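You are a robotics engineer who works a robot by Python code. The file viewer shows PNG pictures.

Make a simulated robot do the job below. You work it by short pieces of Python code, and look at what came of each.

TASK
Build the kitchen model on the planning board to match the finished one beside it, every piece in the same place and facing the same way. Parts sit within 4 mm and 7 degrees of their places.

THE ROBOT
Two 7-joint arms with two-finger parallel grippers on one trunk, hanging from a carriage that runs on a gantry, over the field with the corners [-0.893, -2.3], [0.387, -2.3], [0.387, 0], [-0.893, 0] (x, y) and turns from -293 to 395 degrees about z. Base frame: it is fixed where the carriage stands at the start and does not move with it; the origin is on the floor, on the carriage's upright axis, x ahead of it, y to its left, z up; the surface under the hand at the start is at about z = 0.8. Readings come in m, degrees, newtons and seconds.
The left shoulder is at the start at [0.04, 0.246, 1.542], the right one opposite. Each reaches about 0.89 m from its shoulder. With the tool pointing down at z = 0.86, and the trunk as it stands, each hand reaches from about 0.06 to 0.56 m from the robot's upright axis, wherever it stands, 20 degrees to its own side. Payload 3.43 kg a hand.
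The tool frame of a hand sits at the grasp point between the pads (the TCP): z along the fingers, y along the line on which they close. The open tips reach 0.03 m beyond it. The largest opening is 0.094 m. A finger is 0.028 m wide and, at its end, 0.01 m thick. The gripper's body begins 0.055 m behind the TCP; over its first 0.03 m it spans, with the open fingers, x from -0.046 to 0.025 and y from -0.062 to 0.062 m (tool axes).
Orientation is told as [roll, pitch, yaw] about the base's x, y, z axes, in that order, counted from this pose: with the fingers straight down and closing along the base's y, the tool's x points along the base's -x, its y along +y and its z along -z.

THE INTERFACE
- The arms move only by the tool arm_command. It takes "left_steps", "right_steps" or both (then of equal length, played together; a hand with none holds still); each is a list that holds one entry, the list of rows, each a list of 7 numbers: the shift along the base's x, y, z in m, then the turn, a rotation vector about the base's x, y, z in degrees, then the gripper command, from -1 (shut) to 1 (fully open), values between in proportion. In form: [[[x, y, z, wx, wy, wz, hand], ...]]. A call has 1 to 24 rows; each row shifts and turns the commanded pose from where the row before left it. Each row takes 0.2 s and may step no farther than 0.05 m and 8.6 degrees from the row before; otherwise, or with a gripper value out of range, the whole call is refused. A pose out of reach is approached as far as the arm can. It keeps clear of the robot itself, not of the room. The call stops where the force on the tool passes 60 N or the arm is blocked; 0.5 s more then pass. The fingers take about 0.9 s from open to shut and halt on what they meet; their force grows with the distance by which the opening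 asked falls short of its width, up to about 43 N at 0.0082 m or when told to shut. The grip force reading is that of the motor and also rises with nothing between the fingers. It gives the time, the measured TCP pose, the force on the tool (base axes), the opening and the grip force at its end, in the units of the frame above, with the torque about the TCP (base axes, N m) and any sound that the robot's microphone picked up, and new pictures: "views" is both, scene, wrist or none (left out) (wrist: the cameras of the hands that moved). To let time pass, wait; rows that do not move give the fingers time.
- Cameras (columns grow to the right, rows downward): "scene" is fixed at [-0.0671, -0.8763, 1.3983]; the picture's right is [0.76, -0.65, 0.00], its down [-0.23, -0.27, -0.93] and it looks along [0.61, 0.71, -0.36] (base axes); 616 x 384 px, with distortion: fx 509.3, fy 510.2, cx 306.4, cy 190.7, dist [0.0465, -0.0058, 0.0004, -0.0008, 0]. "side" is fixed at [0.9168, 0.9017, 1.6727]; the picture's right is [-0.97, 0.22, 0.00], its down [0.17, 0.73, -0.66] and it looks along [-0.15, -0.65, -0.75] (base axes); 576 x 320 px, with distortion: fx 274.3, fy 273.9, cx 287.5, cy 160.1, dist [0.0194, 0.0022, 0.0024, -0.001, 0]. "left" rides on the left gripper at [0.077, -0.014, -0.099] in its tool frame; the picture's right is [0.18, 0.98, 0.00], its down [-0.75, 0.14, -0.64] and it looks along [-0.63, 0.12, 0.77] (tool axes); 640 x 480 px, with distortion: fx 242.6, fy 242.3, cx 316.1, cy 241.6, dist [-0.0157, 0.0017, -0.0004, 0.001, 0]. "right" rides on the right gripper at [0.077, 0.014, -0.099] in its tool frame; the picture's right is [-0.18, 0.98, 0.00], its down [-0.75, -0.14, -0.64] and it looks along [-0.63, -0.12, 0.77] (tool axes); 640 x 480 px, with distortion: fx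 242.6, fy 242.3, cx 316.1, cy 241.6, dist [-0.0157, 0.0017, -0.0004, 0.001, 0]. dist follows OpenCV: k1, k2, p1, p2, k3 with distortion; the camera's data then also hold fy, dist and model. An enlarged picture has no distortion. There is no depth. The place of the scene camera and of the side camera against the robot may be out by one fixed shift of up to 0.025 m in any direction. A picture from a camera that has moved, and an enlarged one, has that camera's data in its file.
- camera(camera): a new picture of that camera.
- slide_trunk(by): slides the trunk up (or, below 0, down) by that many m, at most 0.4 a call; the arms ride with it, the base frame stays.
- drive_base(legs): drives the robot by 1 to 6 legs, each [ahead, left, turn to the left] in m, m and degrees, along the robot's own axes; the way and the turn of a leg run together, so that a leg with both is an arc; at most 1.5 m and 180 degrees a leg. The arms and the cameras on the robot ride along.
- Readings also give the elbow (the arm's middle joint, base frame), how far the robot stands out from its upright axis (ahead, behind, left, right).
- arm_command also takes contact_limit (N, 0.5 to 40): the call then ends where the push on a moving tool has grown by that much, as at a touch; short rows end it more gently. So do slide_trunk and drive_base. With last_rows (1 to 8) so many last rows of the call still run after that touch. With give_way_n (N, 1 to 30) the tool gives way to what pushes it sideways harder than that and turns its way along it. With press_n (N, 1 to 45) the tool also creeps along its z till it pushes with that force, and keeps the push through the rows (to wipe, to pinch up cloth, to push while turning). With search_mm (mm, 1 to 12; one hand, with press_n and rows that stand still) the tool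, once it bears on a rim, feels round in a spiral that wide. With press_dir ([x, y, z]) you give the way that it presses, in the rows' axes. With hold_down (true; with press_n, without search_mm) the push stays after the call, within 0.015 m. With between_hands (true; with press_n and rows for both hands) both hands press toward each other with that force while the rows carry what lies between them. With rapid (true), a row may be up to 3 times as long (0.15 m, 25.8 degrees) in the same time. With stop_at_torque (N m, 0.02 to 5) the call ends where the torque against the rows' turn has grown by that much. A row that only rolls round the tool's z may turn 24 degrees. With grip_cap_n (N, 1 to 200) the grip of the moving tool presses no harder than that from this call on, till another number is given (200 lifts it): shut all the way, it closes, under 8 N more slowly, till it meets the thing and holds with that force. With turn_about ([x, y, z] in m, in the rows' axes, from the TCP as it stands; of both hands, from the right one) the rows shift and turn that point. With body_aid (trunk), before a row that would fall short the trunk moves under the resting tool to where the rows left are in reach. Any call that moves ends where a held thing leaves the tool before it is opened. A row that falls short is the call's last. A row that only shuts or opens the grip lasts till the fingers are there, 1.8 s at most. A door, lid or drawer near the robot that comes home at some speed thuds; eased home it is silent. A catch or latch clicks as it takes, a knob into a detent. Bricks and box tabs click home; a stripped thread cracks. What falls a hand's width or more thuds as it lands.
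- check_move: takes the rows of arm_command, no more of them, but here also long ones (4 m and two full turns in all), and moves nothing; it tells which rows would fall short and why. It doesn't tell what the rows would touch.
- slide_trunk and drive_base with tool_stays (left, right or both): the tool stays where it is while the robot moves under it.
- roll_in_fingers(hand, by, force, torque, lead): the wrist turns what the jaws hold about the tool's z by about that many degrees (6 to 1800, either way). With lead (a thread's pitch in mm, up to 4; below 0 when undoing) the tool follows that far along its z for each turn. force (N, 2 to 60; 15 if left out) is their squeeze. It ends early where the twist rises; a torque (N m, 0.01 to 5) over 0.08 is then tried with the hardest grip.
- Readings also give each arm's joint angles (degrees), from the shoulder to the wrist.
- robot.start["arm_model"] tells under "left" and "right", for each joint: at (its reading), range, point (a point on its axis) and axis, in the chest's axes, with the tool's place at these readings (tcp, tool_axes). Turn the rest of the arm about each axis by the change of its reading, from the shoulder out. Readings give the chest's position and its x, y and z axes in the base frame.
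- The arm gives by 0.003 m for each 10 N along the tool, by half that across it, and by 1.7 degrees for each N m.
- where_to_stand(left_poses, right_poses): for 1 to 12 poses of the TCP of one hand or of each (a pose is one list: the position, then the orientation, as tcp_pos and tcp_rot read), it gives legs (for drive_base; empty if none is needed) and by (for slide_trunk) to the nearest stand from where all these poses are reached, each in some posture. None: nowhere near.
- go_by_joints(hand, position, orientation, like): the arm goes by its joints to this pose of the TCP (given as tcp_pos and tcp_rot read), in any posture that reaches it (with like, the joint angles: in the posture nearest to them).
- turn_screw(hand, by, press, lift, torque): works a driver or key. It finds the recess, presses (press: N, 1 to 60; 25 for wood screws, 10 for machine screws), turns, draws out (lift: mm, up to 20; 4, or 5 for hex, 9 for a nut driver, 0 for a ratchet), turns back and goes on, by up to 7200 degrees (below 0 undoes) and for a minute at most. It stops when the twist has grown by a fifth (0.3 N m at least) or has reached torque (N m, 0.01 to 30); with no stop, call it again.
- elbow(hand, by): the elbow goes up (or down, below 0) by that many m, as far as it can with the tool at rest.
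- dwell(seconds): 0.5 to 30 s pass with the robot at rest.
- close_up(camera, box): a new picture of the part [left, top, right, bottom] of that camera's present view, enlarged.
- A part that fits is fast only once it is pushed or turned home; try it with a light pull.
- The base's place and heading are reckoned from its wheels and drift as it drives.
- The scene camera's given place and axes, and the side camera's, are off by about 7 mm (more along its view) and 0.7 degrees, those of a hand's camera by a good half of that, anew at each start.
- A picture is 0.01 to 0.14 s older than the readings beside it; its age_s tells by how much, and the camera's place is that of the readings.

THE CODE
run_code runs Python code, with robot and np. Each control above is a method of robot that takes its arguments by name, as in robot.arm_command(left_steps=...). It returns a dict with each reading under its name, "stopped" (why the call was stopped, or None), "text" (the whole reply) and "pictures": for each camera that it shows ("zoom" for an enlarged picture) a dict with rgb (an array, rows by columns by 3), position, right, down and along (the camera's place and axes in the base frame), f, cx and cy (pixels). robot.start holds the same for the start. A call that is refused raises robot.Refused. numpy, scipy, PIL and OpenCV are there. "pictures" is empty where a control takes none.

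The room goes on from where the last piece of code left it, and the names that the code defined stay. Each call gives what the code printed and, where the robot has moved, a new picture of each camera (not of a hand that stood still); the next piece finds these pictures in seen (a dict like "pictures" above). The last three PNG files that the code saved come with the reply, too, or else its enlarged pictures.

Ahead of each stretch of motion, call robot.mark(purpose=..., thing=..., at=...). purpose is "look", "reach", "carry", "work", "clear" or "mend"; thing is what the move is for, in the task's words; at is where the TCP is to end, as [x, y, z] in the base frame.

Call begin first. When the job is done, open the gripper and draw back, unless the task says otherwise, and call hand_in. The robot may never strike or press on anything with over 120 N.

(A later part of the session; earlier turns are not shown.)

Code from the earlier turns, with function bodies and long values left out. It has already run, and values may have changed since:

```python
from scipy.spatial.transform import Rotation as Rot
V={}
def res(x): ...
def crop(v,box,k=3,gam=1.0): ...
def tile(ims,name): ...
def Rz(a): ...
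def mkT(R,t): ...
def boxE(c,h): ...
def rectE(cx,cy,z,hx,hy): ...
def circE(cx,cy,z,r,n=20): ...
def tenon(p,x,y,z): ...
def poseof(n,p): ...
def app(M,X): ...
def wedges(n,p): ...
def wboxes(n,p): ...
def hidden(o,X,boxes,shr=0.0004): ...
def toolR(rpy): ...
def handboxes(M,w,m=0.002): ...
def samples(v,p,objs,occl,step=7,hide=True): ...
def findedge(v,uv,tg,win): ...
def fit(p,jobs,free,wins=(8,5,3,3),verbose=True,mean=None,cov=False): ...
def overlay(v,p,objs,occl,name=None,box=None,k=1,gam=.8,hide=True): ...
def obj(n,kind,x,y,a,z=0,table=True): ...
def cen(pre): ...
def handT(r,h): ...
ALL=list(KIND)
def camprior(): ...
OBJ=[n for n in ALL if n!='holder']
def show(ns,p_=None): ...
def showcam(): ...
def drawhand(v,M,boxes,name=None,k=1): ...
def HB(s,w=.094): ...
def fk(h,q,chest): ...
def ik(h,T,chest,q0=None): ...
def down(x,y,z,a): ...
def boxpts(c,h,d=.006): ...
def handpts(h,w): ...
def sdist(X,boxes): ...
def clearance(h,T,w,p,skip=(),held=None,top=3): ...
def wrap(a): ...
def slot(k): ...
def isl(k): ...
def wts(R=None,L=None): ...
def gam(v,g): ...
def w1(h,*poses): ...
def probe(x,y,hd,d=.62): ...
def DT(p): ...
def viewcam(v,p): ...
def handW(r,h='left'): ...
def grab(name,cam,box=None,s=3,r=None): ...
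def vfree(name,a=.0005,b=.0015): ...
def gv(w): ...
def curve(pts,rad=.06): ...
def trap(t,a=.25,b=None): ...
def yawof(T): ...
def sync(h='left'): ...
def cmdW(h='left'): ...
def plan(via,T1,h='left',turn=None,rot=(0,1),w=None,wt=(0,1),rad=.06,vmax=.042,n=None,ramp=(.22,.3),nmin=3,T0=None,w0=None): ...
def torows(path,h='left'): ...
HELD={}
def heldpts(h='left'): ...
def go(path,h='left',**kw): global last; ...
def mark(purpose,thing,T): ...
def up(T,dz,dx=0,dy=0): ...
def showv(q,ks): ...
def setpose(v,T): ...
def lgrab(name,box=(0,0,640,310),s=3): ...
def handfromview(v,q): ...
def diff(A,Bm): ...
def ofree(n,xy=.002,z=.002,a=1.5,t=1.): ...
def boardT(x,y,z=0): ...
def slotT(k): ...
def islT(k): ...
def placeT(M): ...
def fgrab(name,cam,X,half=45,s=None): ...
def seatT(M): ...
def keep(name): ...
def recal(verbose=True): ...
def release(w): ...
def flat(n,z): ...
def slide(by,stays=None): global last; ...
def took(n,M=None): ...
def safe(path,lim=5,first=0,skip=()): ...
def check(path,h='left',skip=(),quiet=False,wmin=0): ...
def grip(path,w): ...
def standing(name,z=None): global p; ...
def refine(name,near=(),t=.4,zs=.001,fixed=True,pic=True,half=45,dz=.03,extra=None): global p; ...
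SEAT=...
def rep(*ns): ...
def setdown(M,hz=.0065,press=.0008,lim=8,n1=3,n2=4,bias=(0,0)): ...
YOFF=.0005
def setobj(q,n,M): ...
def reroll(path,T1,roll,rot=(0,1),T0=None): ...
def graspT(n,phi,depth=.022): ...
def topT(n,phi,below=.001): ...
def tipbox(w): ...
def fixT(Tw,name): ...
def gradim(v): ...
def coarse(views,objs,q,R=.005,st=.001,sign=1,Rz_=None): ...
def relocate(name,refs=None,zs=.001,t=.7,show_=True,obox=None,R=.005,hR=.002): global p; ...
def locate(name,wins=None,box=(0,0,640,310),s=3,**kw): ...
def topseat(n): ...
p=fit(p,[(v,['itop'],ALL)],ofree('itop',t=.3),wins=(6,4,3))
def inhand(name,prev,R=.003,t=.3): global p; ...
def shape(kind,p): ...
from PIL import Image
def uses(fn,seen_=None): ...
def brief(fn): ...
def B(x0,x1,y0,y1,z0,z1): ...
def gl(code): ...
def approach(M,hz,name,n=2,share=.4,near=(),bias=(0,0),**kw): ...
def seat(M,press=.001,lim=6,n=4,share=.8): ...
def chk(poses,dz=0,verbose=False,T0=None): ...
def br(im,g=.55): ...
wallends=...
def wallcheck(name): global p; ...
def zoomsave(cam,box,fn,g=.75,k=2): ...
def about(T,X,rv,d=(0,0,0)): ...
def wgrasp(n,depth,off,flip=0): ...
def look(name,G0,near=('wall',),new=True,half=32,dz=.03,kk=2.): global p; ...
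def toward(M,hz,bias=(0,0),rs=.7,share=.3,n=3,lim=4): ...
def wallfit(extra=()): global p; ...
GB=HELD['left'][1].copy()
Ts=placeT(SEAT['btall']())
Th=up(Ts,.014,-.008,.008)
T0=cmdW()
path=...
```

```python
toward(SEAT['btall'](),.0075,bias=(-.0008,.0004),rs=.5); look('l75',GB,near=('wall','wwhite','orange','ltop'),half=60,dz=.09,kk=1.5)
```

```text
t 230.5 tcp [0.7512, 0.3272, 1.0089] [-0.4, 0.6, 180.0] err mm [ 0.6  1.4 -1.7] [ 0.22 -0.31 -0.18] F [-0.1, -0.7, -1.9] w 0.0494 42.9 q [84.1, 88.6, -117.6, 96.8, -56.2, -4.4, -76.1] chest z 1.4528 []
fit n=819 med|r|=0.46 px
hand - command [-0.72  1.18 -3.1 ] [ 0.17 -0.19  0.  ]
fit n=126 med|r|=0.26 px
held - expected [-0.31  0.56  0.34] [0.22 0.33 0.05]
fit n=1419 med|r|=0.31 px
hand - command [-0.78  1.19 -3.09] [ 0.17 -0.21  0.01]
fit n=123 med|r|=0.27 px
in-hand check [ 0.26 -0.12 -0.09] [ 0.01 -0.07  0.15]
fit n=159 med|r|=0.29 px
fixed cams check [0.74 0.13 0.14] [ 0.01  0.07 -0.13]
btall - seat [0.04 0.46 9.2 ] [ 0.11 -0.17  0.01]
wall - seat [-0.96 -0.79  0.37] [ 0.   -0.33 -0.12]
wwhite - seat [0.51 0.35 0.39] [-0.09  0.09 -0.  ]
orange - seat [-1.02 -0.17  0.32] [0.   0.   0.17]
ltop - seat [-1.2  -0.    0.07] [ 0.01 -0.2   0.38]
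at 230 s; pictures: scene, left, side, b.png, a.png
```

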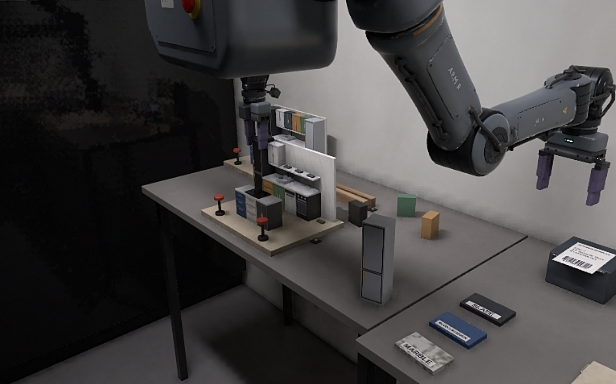

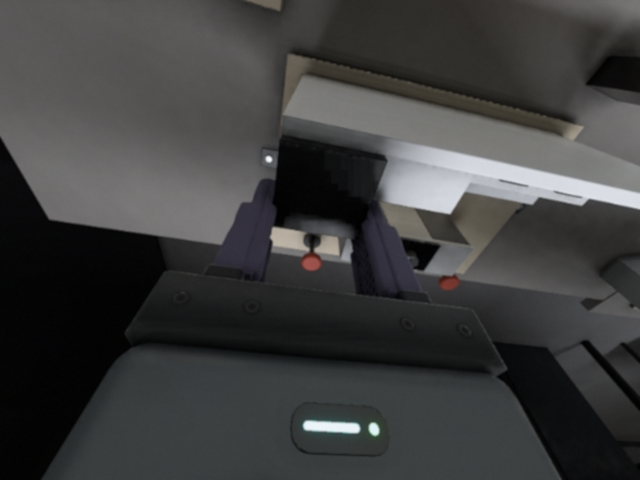

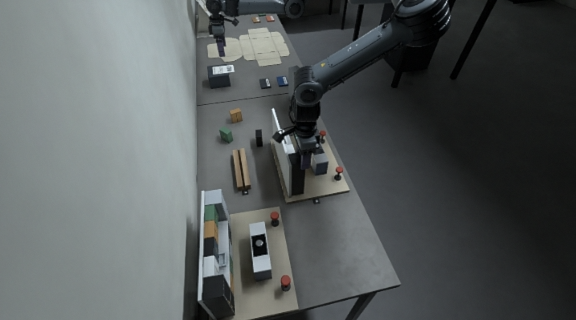

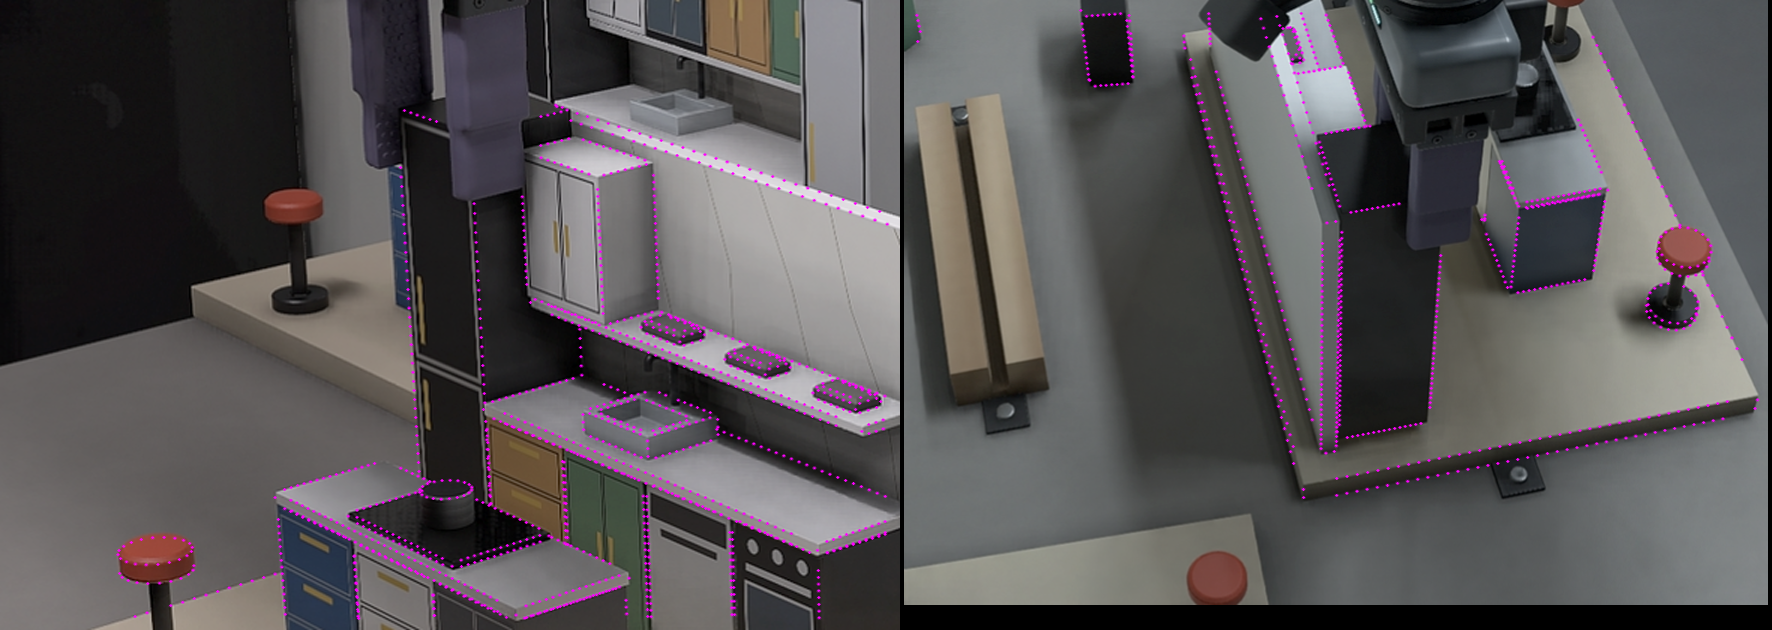

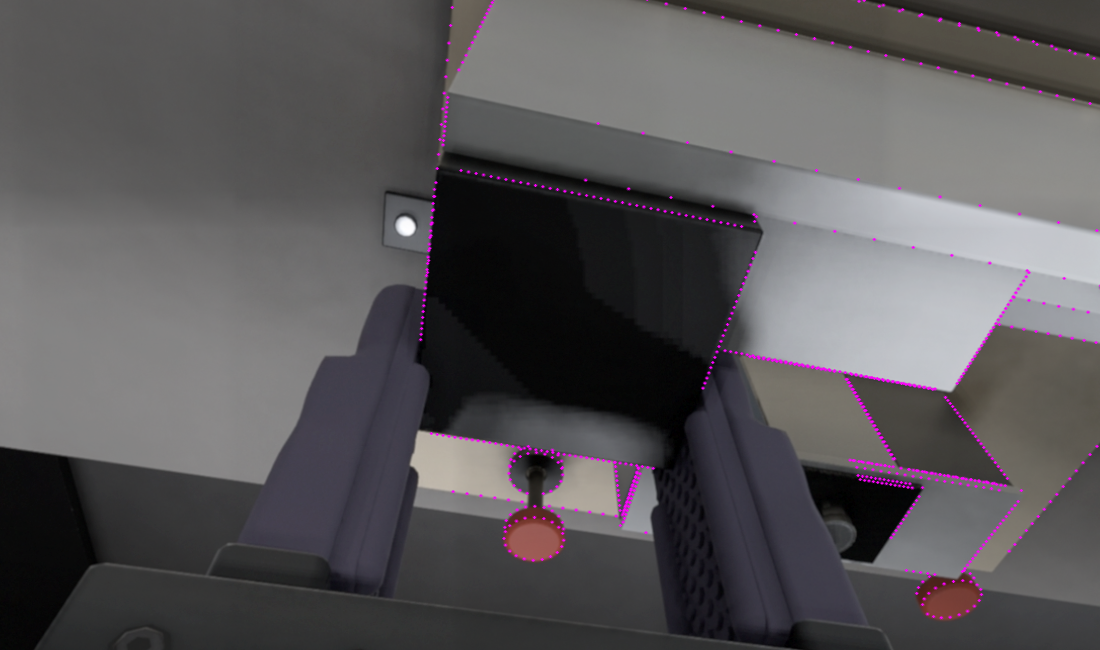

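```python
T0=cmdW(); T1=up(T0,-.0112,-.0002,-.0001)
go(plan([],T1,n=5,ramp=(.1,.5)),contact_limit=7); look('l76',GB,near=('wall','wwhite','orange','ltop'),half=60,dz=.09,kk=1.5)
```

```text
t 231.7 tcp [0.7514, 0.3274, 0.9999] [-0.3, 0.5, 180.1] err mm [1.  1.7 0.5] [ 0.12 -0.21 -0.08] F [-0.6, 0.3, 3.5] w 0.0494 42.9 q [83.0, 87.5, -118.2, 95.8, -54.6, -4.1, -76.0] chest z 1.4529 []
fit n=787 med|r|=0.53 px
hand - command [-0.27  0.76 -0.46] [ 0.09 -0.05  0.03]
fit n=85 med|r|=0.22 px
held - expected [ 0.8  -0.25  1.01] [-0.02  0.04 -0.13]
fit n=1353 med|r|=0.36 px
hand - command [-0.24  0.72 -0.36] [ 0.11 -0.05  0.02]
fit n=82 med|r|=0.21 px
in-hand check [-0.17 -0.09 -0.58] [-0.01 -0.04 -0.09]
fit n=141 med|r|=0.23 px
fixed cams check [0.61 0.16 0.14] [ 0.03  0.03 -0.14]
btall - seat [-0.16 -0.3   0.66] [ 0.05 -0.    0.02]
wall - seat [-1.01 -0.76  0.4 ] [-0.02 -0.33 -0.14]
wwhite - seat [0.51 0.21 0.35] [-0.06  0.09  0.09]
orange - seat [-0.94 -0.22  0.32] [0.   0.   0.05]
ltop - seat [-1.18 -0.07  0.07] [ 0.01 -0.2   0.36]
at 232 s; pictures: scene, left, side, b.png, a.png
```

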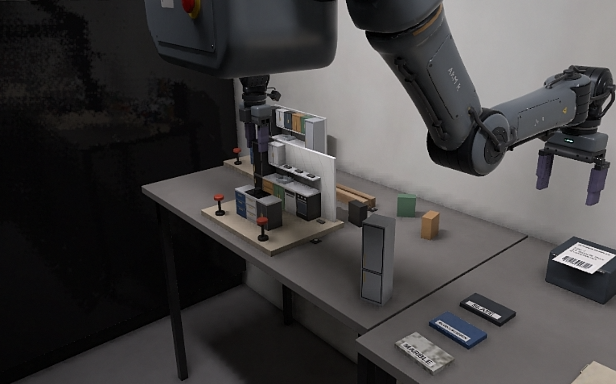

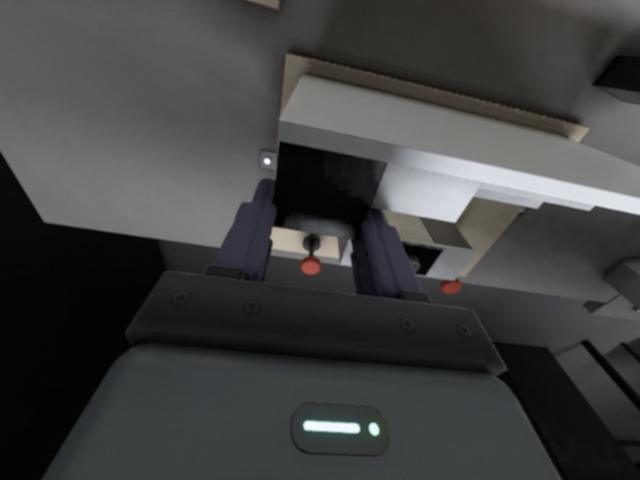

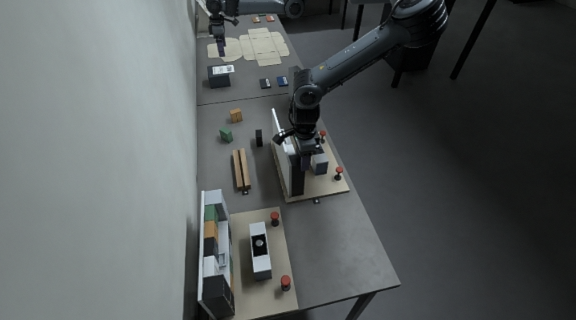

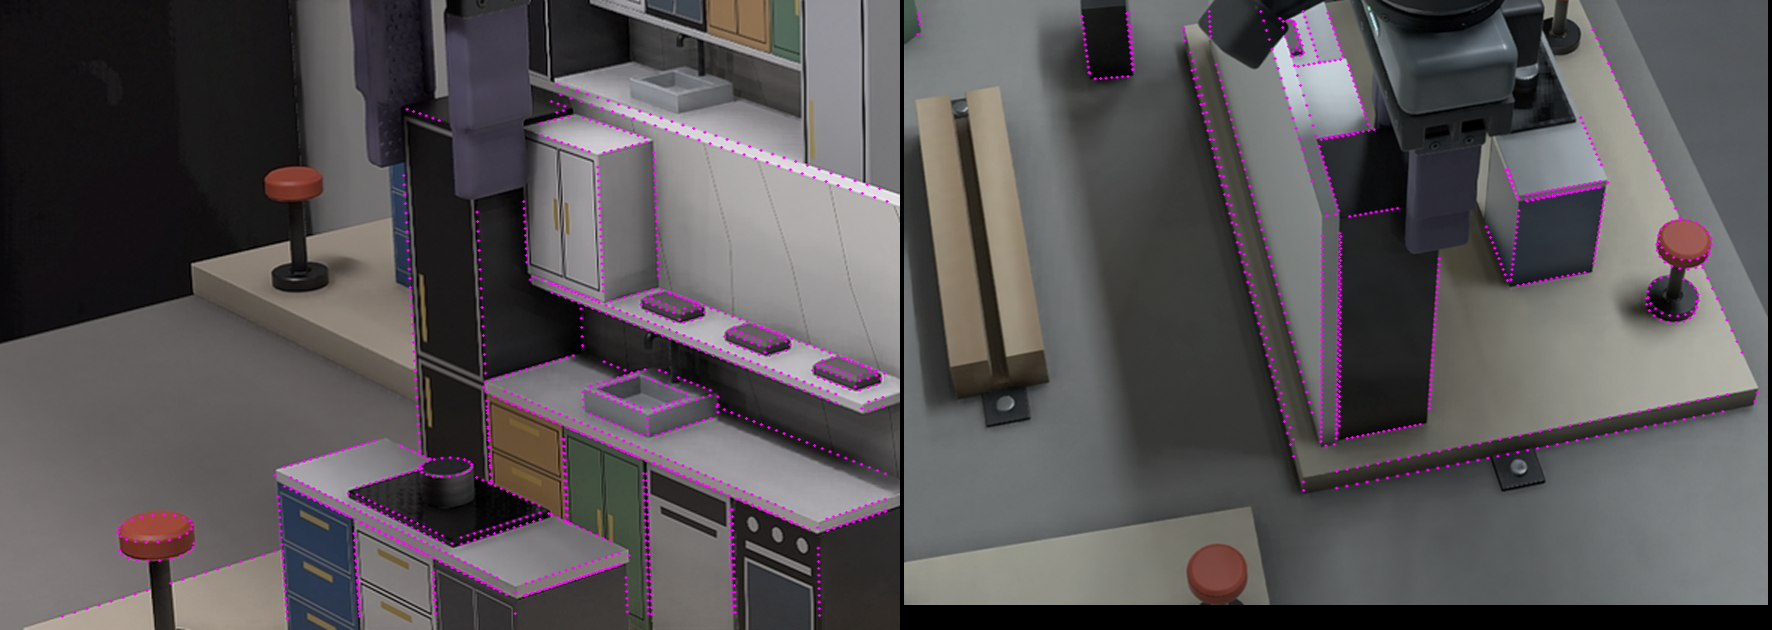

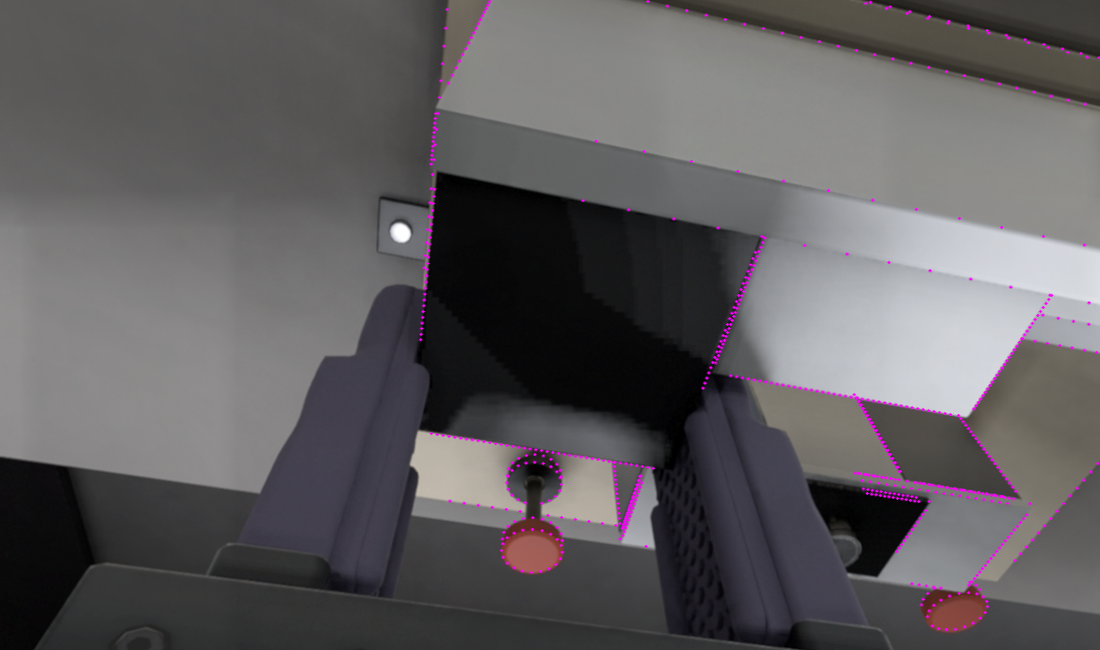

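```python
setobj(p,'btall',up(poseof('btall',p),-.0004,.0004))
rel=release(.060); T0=rel[-1][0]
Tg=wgrasp('wblack',.0016,.0045)
path=plan([[T0[0,3]-.004,T0[1,3],1.062],[.80,.16,1.065],[Tg[0,3]+.010,Tg[1,3]-.006,1.03]],Tg,T0=T0,w0=.06,w=.062,wt=(.25,.6),rot=(.1,.6),rad=.05,ramp=(.18,.3))
if safe(rel+path,first=3):
    mark('clear','black tall unit',T0); go(rel)
    mark('reach','dark wall unit',Tg); go(path)
    locate('l77'); refine('l77',['wblack'],dz=.04,half=32,extra=ofree('wblack',xy=.002,z=.0001,a=1,t=0))
    print('hand vs depth 4, offset 4.5:',diff(V['l77']['H'],wgrasp('wblack',.004,.0045)))
```

```text
18 rows: wwhite 4; wwhite 4; btall 4; btall 17; btall 36; wall 38; wall 38; wall 36; wall 30; wall 27; wall 31; wall 51; wall 51; wall 28; wall 25; wblack 15; wblack 6; wblack 6;
every row is in reach
t 232.9 tcp [0.7512, 0.3272, 1.0001] [-0.3, 0.5, 180.0] err mm [0.8 1.5 0.7] [ 0.12 -0.21 -0.18] F [0.2, 0.8, 0.1] w 0.0605 0.0 q [82.9, 87.6, -118.1, 96.0, -54.6, -4.2, -76.0] chest z 1.4528 []
t 236.6 tcp [0.8698, 0.023, 0.8839] [0.0, 0.3, 172.8] err mm [ 0.6 -0.4 -2.6] [-0.04 -0.3  -0.02] F [0.1, 0.4, -0.9] w 0.0624 0.0 q [68.0, 37.1, -113.0, 75.5, -50.5, -8.5, -51.3] chest z 1.4537 []
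fit n=367 med|r|=0.66 px
hand - command [-0.06  0.25 -3.08] [-0.08  0.14  0.09]
fit n=464 med|r|=0.52 px
hand - command [-0.29  0.1  -2.99] [0.   0.02 0.08]
hand vs depth 4, offset 4.5: (array([ 0.44,  0.46, -0.59]), array([ 0.  ,  0.02, -0.01]))
at 237 s; pictures: scene, left, side, a.png, b.png
```

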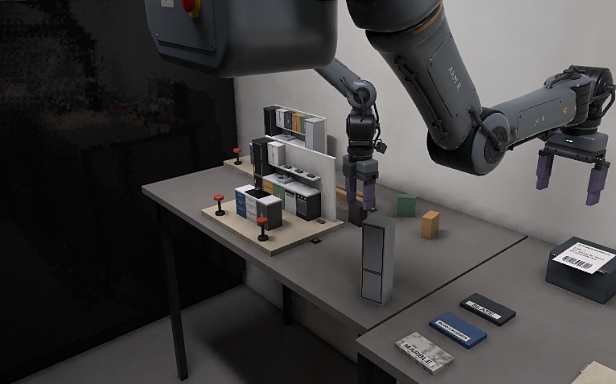

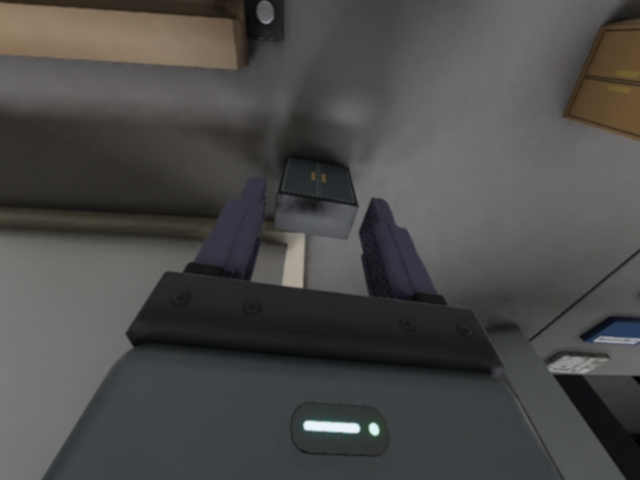

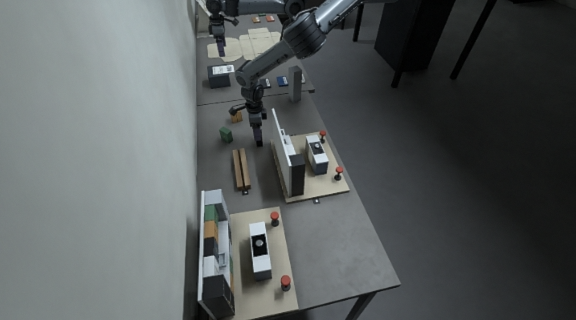

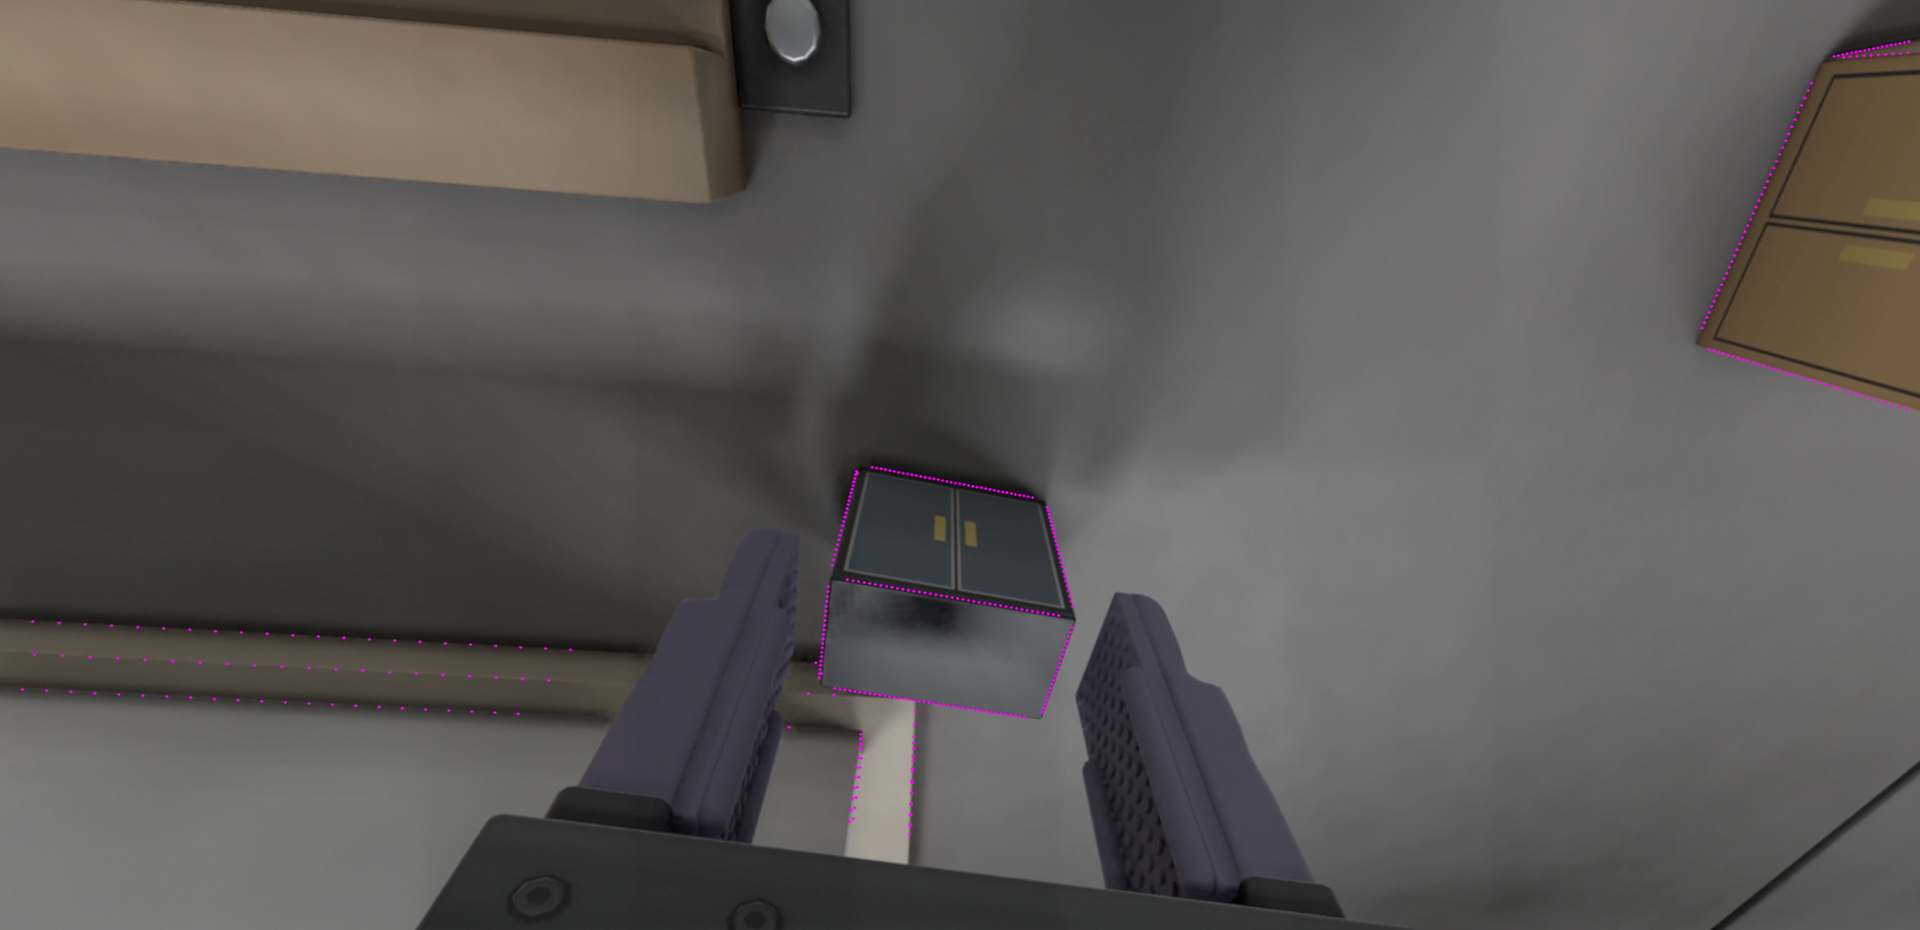

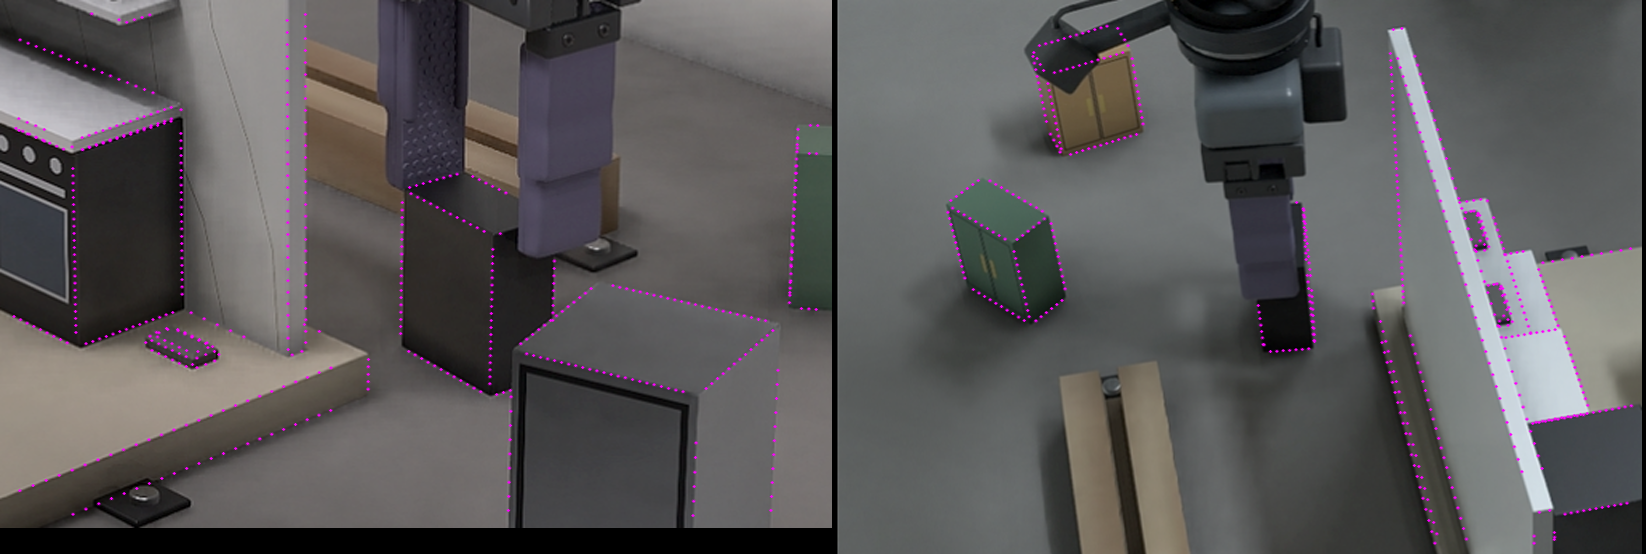

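```python
go([(cmdW(),0.)]*2); Tg=V['l77']['H'].copy(); took('wblack'); v=inhand('l78','l77'); GW_=HELD['left'][1].copy()
print('depth mm',1000*(.03-(GW_[2,3]-p['wh'])))
Image.fromarray(overlay(v,p,OBJ,ALL,k=1.)[300:900,500:1400]).save('a.png')
Ts=placeT(SEAT['wblack']()); Th=up(Ts,.017,-.014,-.010); print(Th[:3,3],yawof(Th))
T0=cmdW(); tn=(yawof(Th)-yawof(T0))%360; print(tn)
def spin(path,T0,T1,tn,start=1,end=None,mx=8.5):
    m=len(path); end=m if end is None else end; k_=end-start
    wgt=np.ones(k_); 
    for e_ in np.arange(1,0,-.02):
        w2=wgt.copy(); w2[0]=w2[-1]=e_
        if abs(tn)/w2.sum()>mx: break
        best=w2
    f=np.concatenate([np.zeros(start),np.cumsum(best)/best.sum(),np.ones(m-end)])
    rest=Rot.from_matrix(T1[:3,:3]@(Rz(tn)@T0[:3,:3]).T).as_rotvec()
    return [(mkT(Rot.from_rotvec(rest*a).as_matrix()@Rz(tn*a)@T0[:3,:3],T_[:3,3]),w) for (T_,w),a in zip(path,f)]
Tq=mkT(T0[:3,:3],Th[:3,3])
path=spin(plan([[T0[0,3]+.002,T0[1,3]-.03,.955],[.79,-.05,1.02],[.72,.03,1.04],[.73,Th[1,3]-.015,1.04]],Tq,rad=.05,n=24,ramp=(.15,.15)),T0,Th,tn)
ok=safe(path,first=1)
for T_,w in path: print(np.round(T_[:3,3],3),round(yawof(T_),1))
```

```text
t 238.0 tcp [0.8712, 0.0234, 0.8839] [0.0, 0.3, 172.8] err mm [ 2.   0.  -2.6] [-0.04 -0.3  -0.02] F [0.0, 0.6, -0.6] w 0.0485 43.2 q [68.0, 37.2, -113.0, 75.5, -50.4, -8.5, -51.4] chest z 1.4537 []
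fit n=134 med|r|=0.31 px
[[-1.     -0.0029  0.0025 -0.0073]
 [-0.0029  1.     -0.0005  0.0015]
 [-0.0025 -0.0005 -1.      0.0876]]
depth mm 1.7533715436514885
[0.7604 0.2134 1.0351] -0.20465040142361962
187.24308359836635
24 rows: table 2; table 7; wall 16; wall 16; wall 14; wall 24; wall 35; wall 37; wall 47; wall 61; wall 58; wall 40; wall 30; wall 33; wall 35; wall 30; wall 24; wall 24; wall 24; wall 22; wall 18; wall 14; wall 12; wwhite 12;
every row is in reach
[0.869 0.023 0.89 ] 172.6
[0.869 0.019 0.899] 177.0
[0.869 0.012 0.913] -174.5
[0.867 0.003 0.933] -166.0
[ 0.861 -0.007  0.952] -157.5
[ 0.849 -0.017  0.97 ] -149.0
[ 0.834 -0.026  0.984] -140.6
[ 0.818 -0.034  0.997] -132.1
[ 0.799 -0.037  1.01 ] -123.6
[ 0.78  -0.031  1.021] -115.1
[ 0.763 -0.018  1.028] -106.6
[ 0.748 -0.001  1.032] -98.1
[0.735 0.018 1.036] -89.6
[0.727 0.039 1.038] -81.1
[0.723 0.061 1.04 ] -72.6
[0.723 0.084 1.04 ] -64.1
[0.725 0.107 1.04 ] -55.6
[0.726 0.13  1.04 ] -47.1
[0.727 0.153 1.04 ] -38.6
[0.731 0.175 1.04 ] -30.1
[0.739 0.195 1.038] -21.6
[0.75  0.207 1.037] -13.1
[0.758 0.212 1.036] -4.6
[0.76  0.213 1.035] -0.2
at 238 s; pictures: scene, left, side, a.png
```

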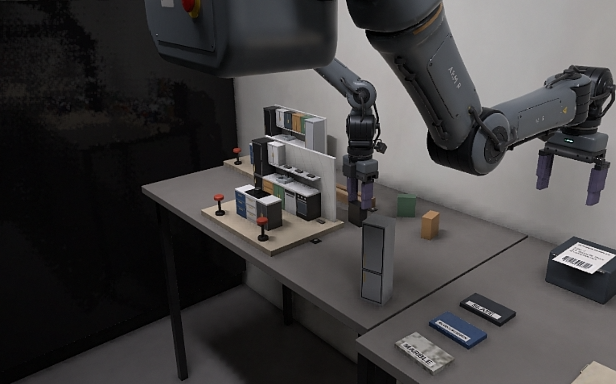

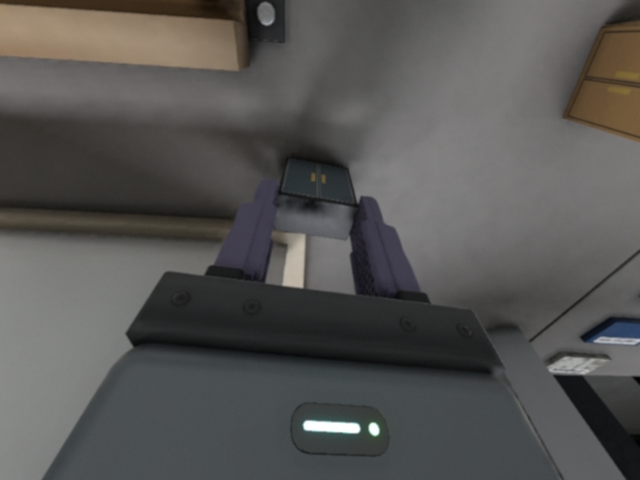

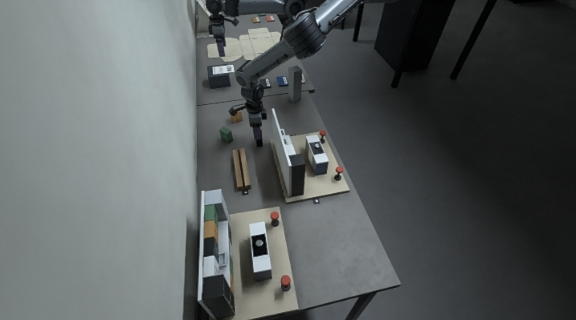

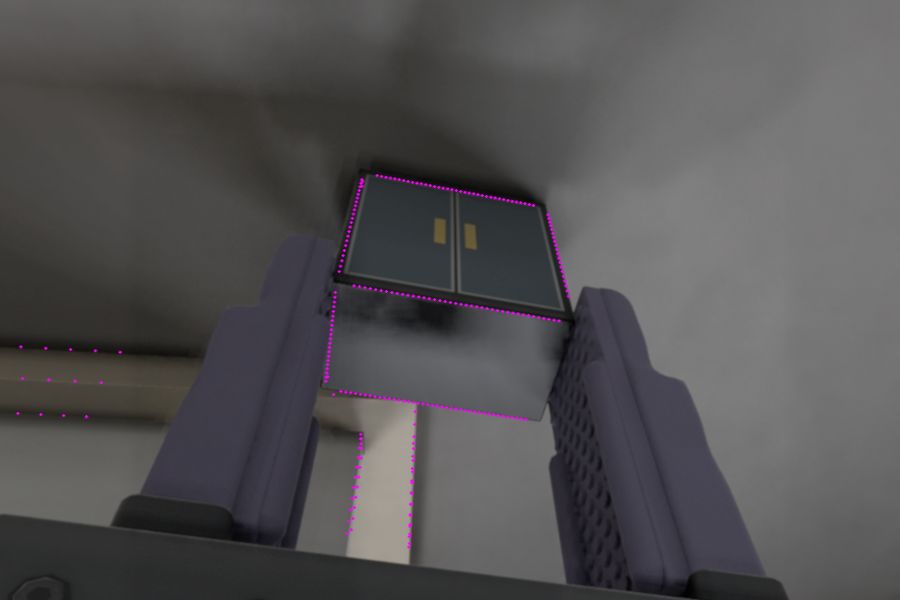

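```python
def ontable(name,n,H0):
    global p
    v=V[name]; G_0=np.linalg.inv(H0[0])@H0[1]; G_0[1,3]=YOFF
    setobj(p,n,v['H']@G_0); flat(n,p['zt']); f=ofree(n,xy=.002,t=0); f.pop(n+'.z')
    p=fit(p,[(v,[n],ALL)],f,wins=(4,3,2)); Gn=np.linalg.inv(v['H'])@poseof(n,p); HELD['left']=(n,Gn); print(Gn[:3],'depth',1000*(.03-(Gn[2,3]-p['wh'])))
    Image.fromarray(overlay(v,p,OBJ,ALL,k=1.)[300:900,500:1400]).save('c.png'); return Gn.copy()
M77=mkT(Rz(172.65),[.8634,.0241,p['zt']])
GW_=ontable('l78','wblack',(up(V['l77']['H'],0,.001,0),M77))
```

```text
fit n=111 med|r|=0.66 px
[[-1.      0.0061 -0.0003 -0.0054]
 [ 0.0061  1.     -0.      0.0004]
 [ 0.0003 -0.     -1.      0.0848]] depth 4.5855847786391015
at 238 s; pictures: c.png
```

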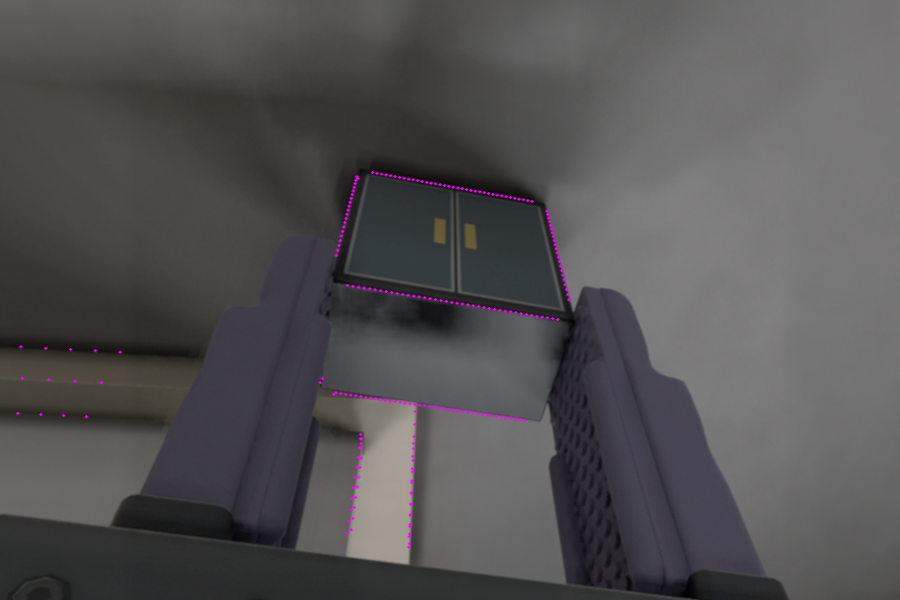

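```python
GW_[:3,:3]=np.diag([-1.,1,-1]); HELD['left']=('wblack',GW_.copy())
Ts=placeT(SEAT['wblack']()); Th=up(Ts,.017,-.014,-.010); tn=(yawof(Th)-yawof(T0))%360; Tq=mkT(T0[:3,:3],Th[:3,3])
path=spin(plan([[T0[0,3]+.010,T0[1,3]-.04,.955],[.79,-.055,1.02],[.72,.03,1.04],[.73,Th[1,3]-.015,1.04]],Tq,rad=.05,n=24,ramp=(.15,.15)),T0,Th,tn)
if safe(path,first=2,lim=10):
    mark('carry','dark wall unit',Ts); go(path); look('l79',GW_,near=('wall','wwhite'))
```

```text
24 rows: table 4; table 10; wall 19; wall 22; wall 21; wall 31; wall 43; wall 44; wall 53; wall 65; wall 63; wall 44; wall 31; wall 32; wall 34; wall 34; wall 28; wall 27; wall 27; wall 26; wall 20; wall 15; wall 13; wwhite 12;
every row is in reach
t 243.3 tcp [0.7619, 0.2124, 1.0303] [0.0, -0.1, 0.0] err mm [ 0.1 -1.  -1.4] [0.02 0.23 0.1 ] F [-0.3, 0.8, -0.4] w 0.0485 42.5 q [69.3, 82.2, -97.2, 109.9, -64.4, -11.7, 121.9] chest z 1.4521 []
fit n=1455 med|r|=0.49 px
hand - command [-0.2  -1.8  -3.81] [-0.1   0.1   0.25]
fit n=121 med|r|=0.12 px
held - expected [ 0.74  0.02 -2.11] [-0.27  0.08 -0.19]
fit n=1844 med|r|=0.44 px
hand - command [-0.03 -1.77 -3.76] [-0.12  0.16  0.27]
fit n=120 med|r|=0.33 px
in-hand check [-0.13 -0.28  0.3 ] [ 0.05 -0.27 -0.1 ]
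fit n=92 med|r|=0.30 px
fixed cams check [-0.14  0.03  0.1 ] [-0.   -0.02 -0.02]
wblack - seat [-14.44 -11.78  13.25] [-0.16  0.08  0.25]
wall - seat [-0.74 -0.93  0.33] [ 0.01 -0.25 -0.12]
wwhite - seat [0.44 0.36 0.36] [-0.1   0.    0.17]
at 243 s; pictures: scene, left, side, b.png, a.png
```

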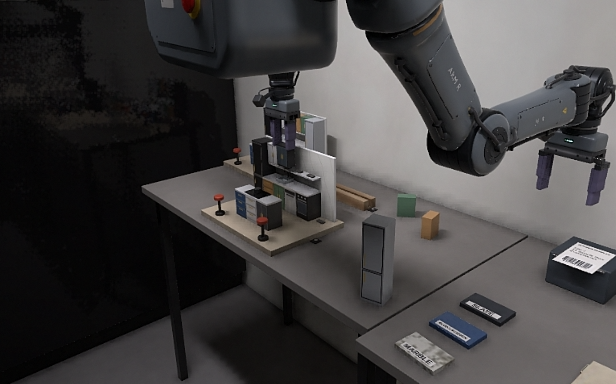

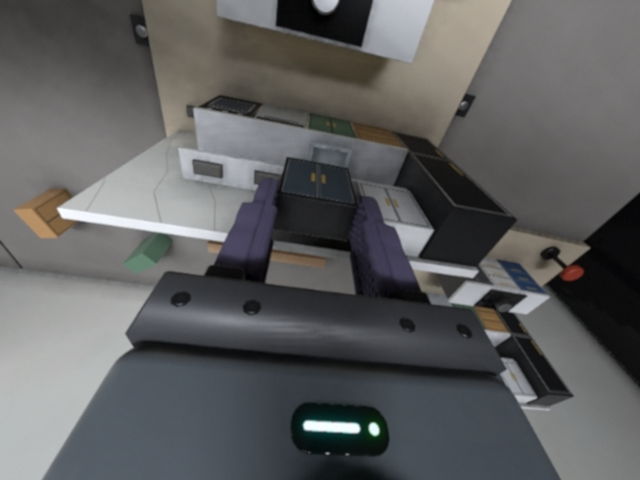

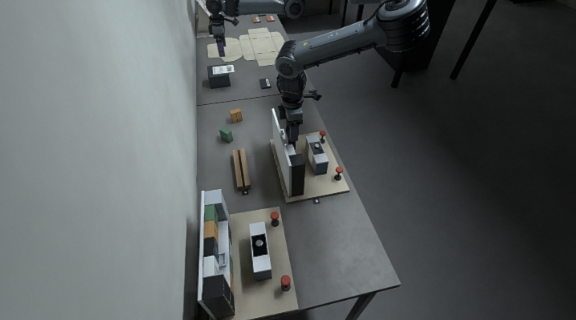

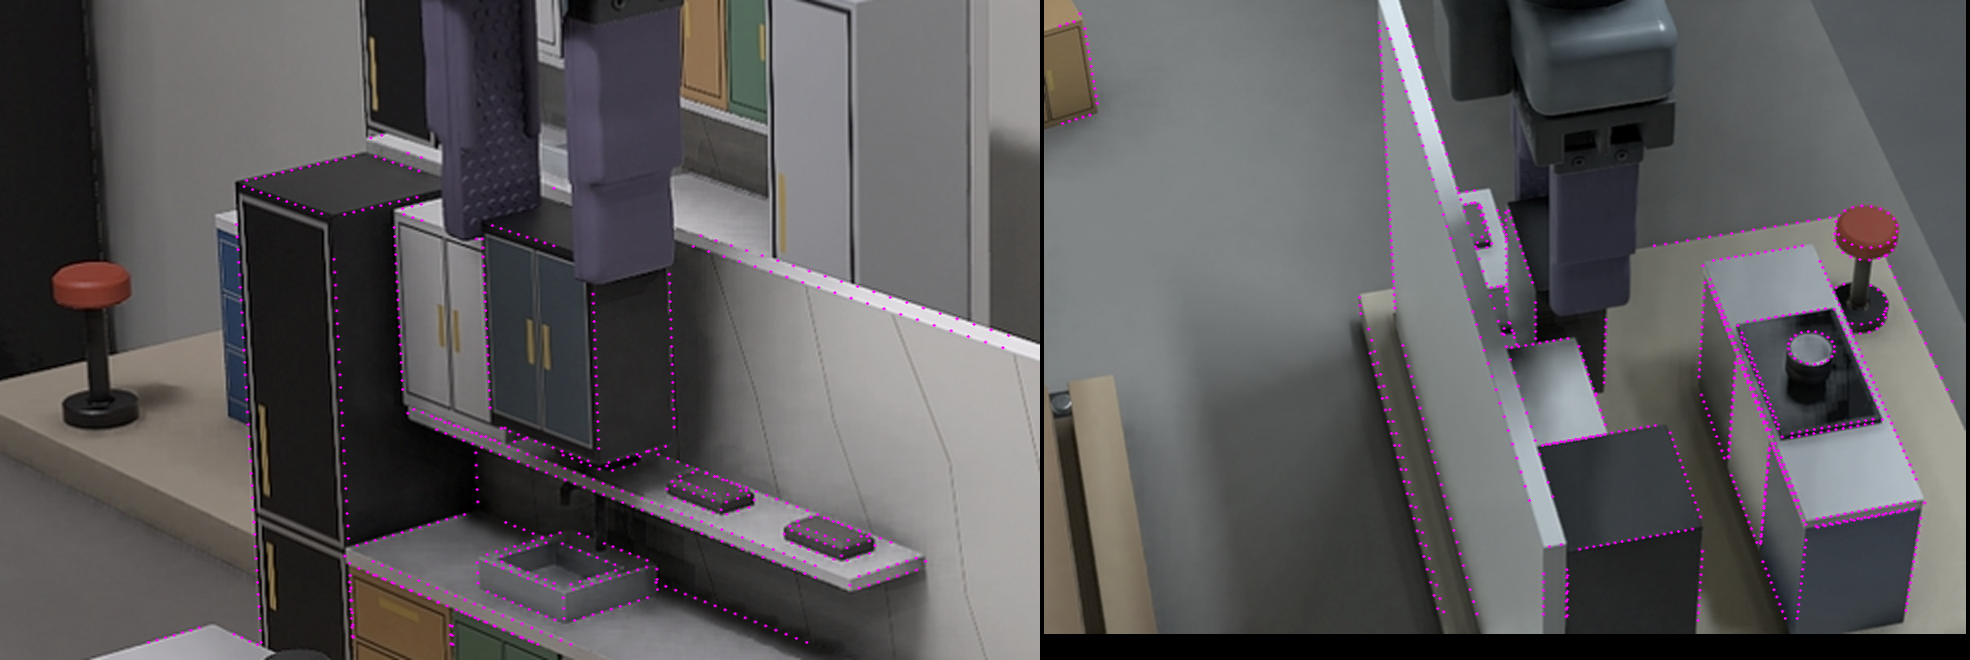

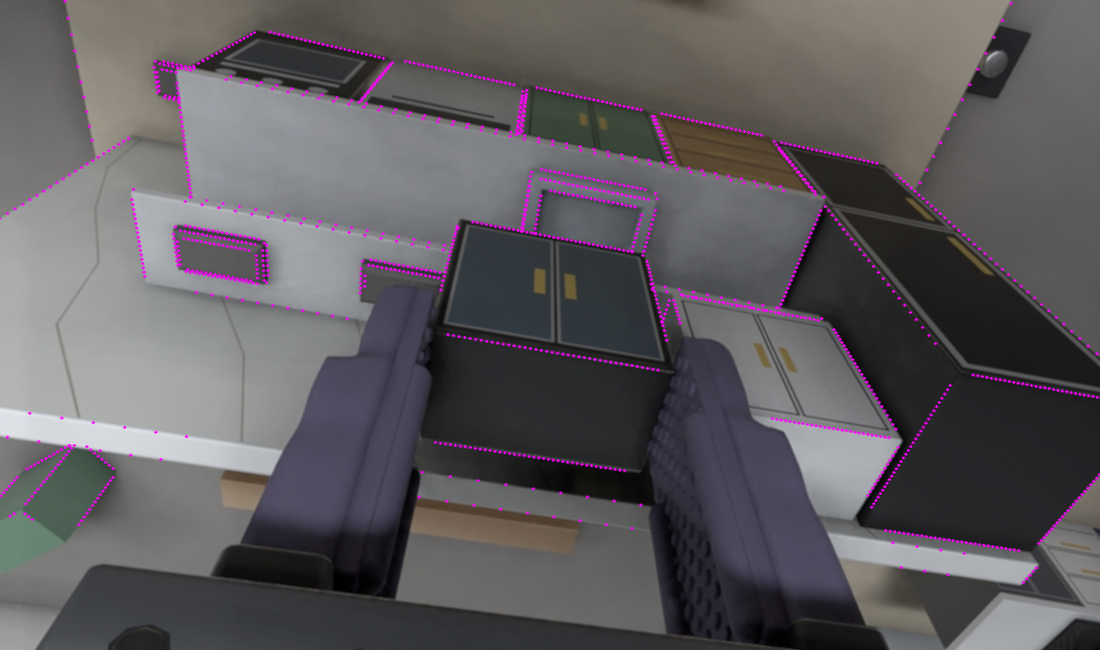

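```python
toward(SEAT['wblack'](),.0068,bias=(-.0004,-.0004),n=4); look('l80',GW_,near=('wall','wwhite'))
```

```text
t 244.6 tcp [0.7769, 0.2255, 1.0247] [0.0, -0.1, -0.1] err mm [ 1.2  1.1 -0.5] [-0.09  0.29  0.18] F [-0.2, 0.0, 0.1] w 0.0485 43.3 q [69.0, 80.9, -96.9, 105.6, -63.8, -10.3, 119.1] chest z 1.4521 []
fit n=1443 med|r|=0.49 px
hand - command [ 0.12 -1.05 -2.95] [-0.26  0.19  0.32]
fit n=121 med|r|=0.21 px
held - expected [-0.73  0.4   1.66] [ 0.06 -0.52 -0.08]
fit n=1789 med|r|=0.39 px
hand - command [ 0.1  -1.12 -2.95] [-0.25  0.19  0.32]
fit n=120 med|r|=0.24 px
in-hand check [-0.29  0.17  0.67] [-0.03 -0.32 -0.1 ]
fit n=69 med|r|=0.26 px
fixed cams check [-0.07  0.38 -0.24] [-0.01  0.02  0.02]
wblack - seat [-0.24 -0.18  7.64] [-0.18  0.04  0.12]
wall - seat [-0.75 -1.01  0.3 ] [ 0.02 -0.24 -0.11]
wwhite - seat [0.55 0.42 0.38] [-0.11 -0.01  0.48]
at 245 s; pictures: scene, left, side, b.png, a.png
```

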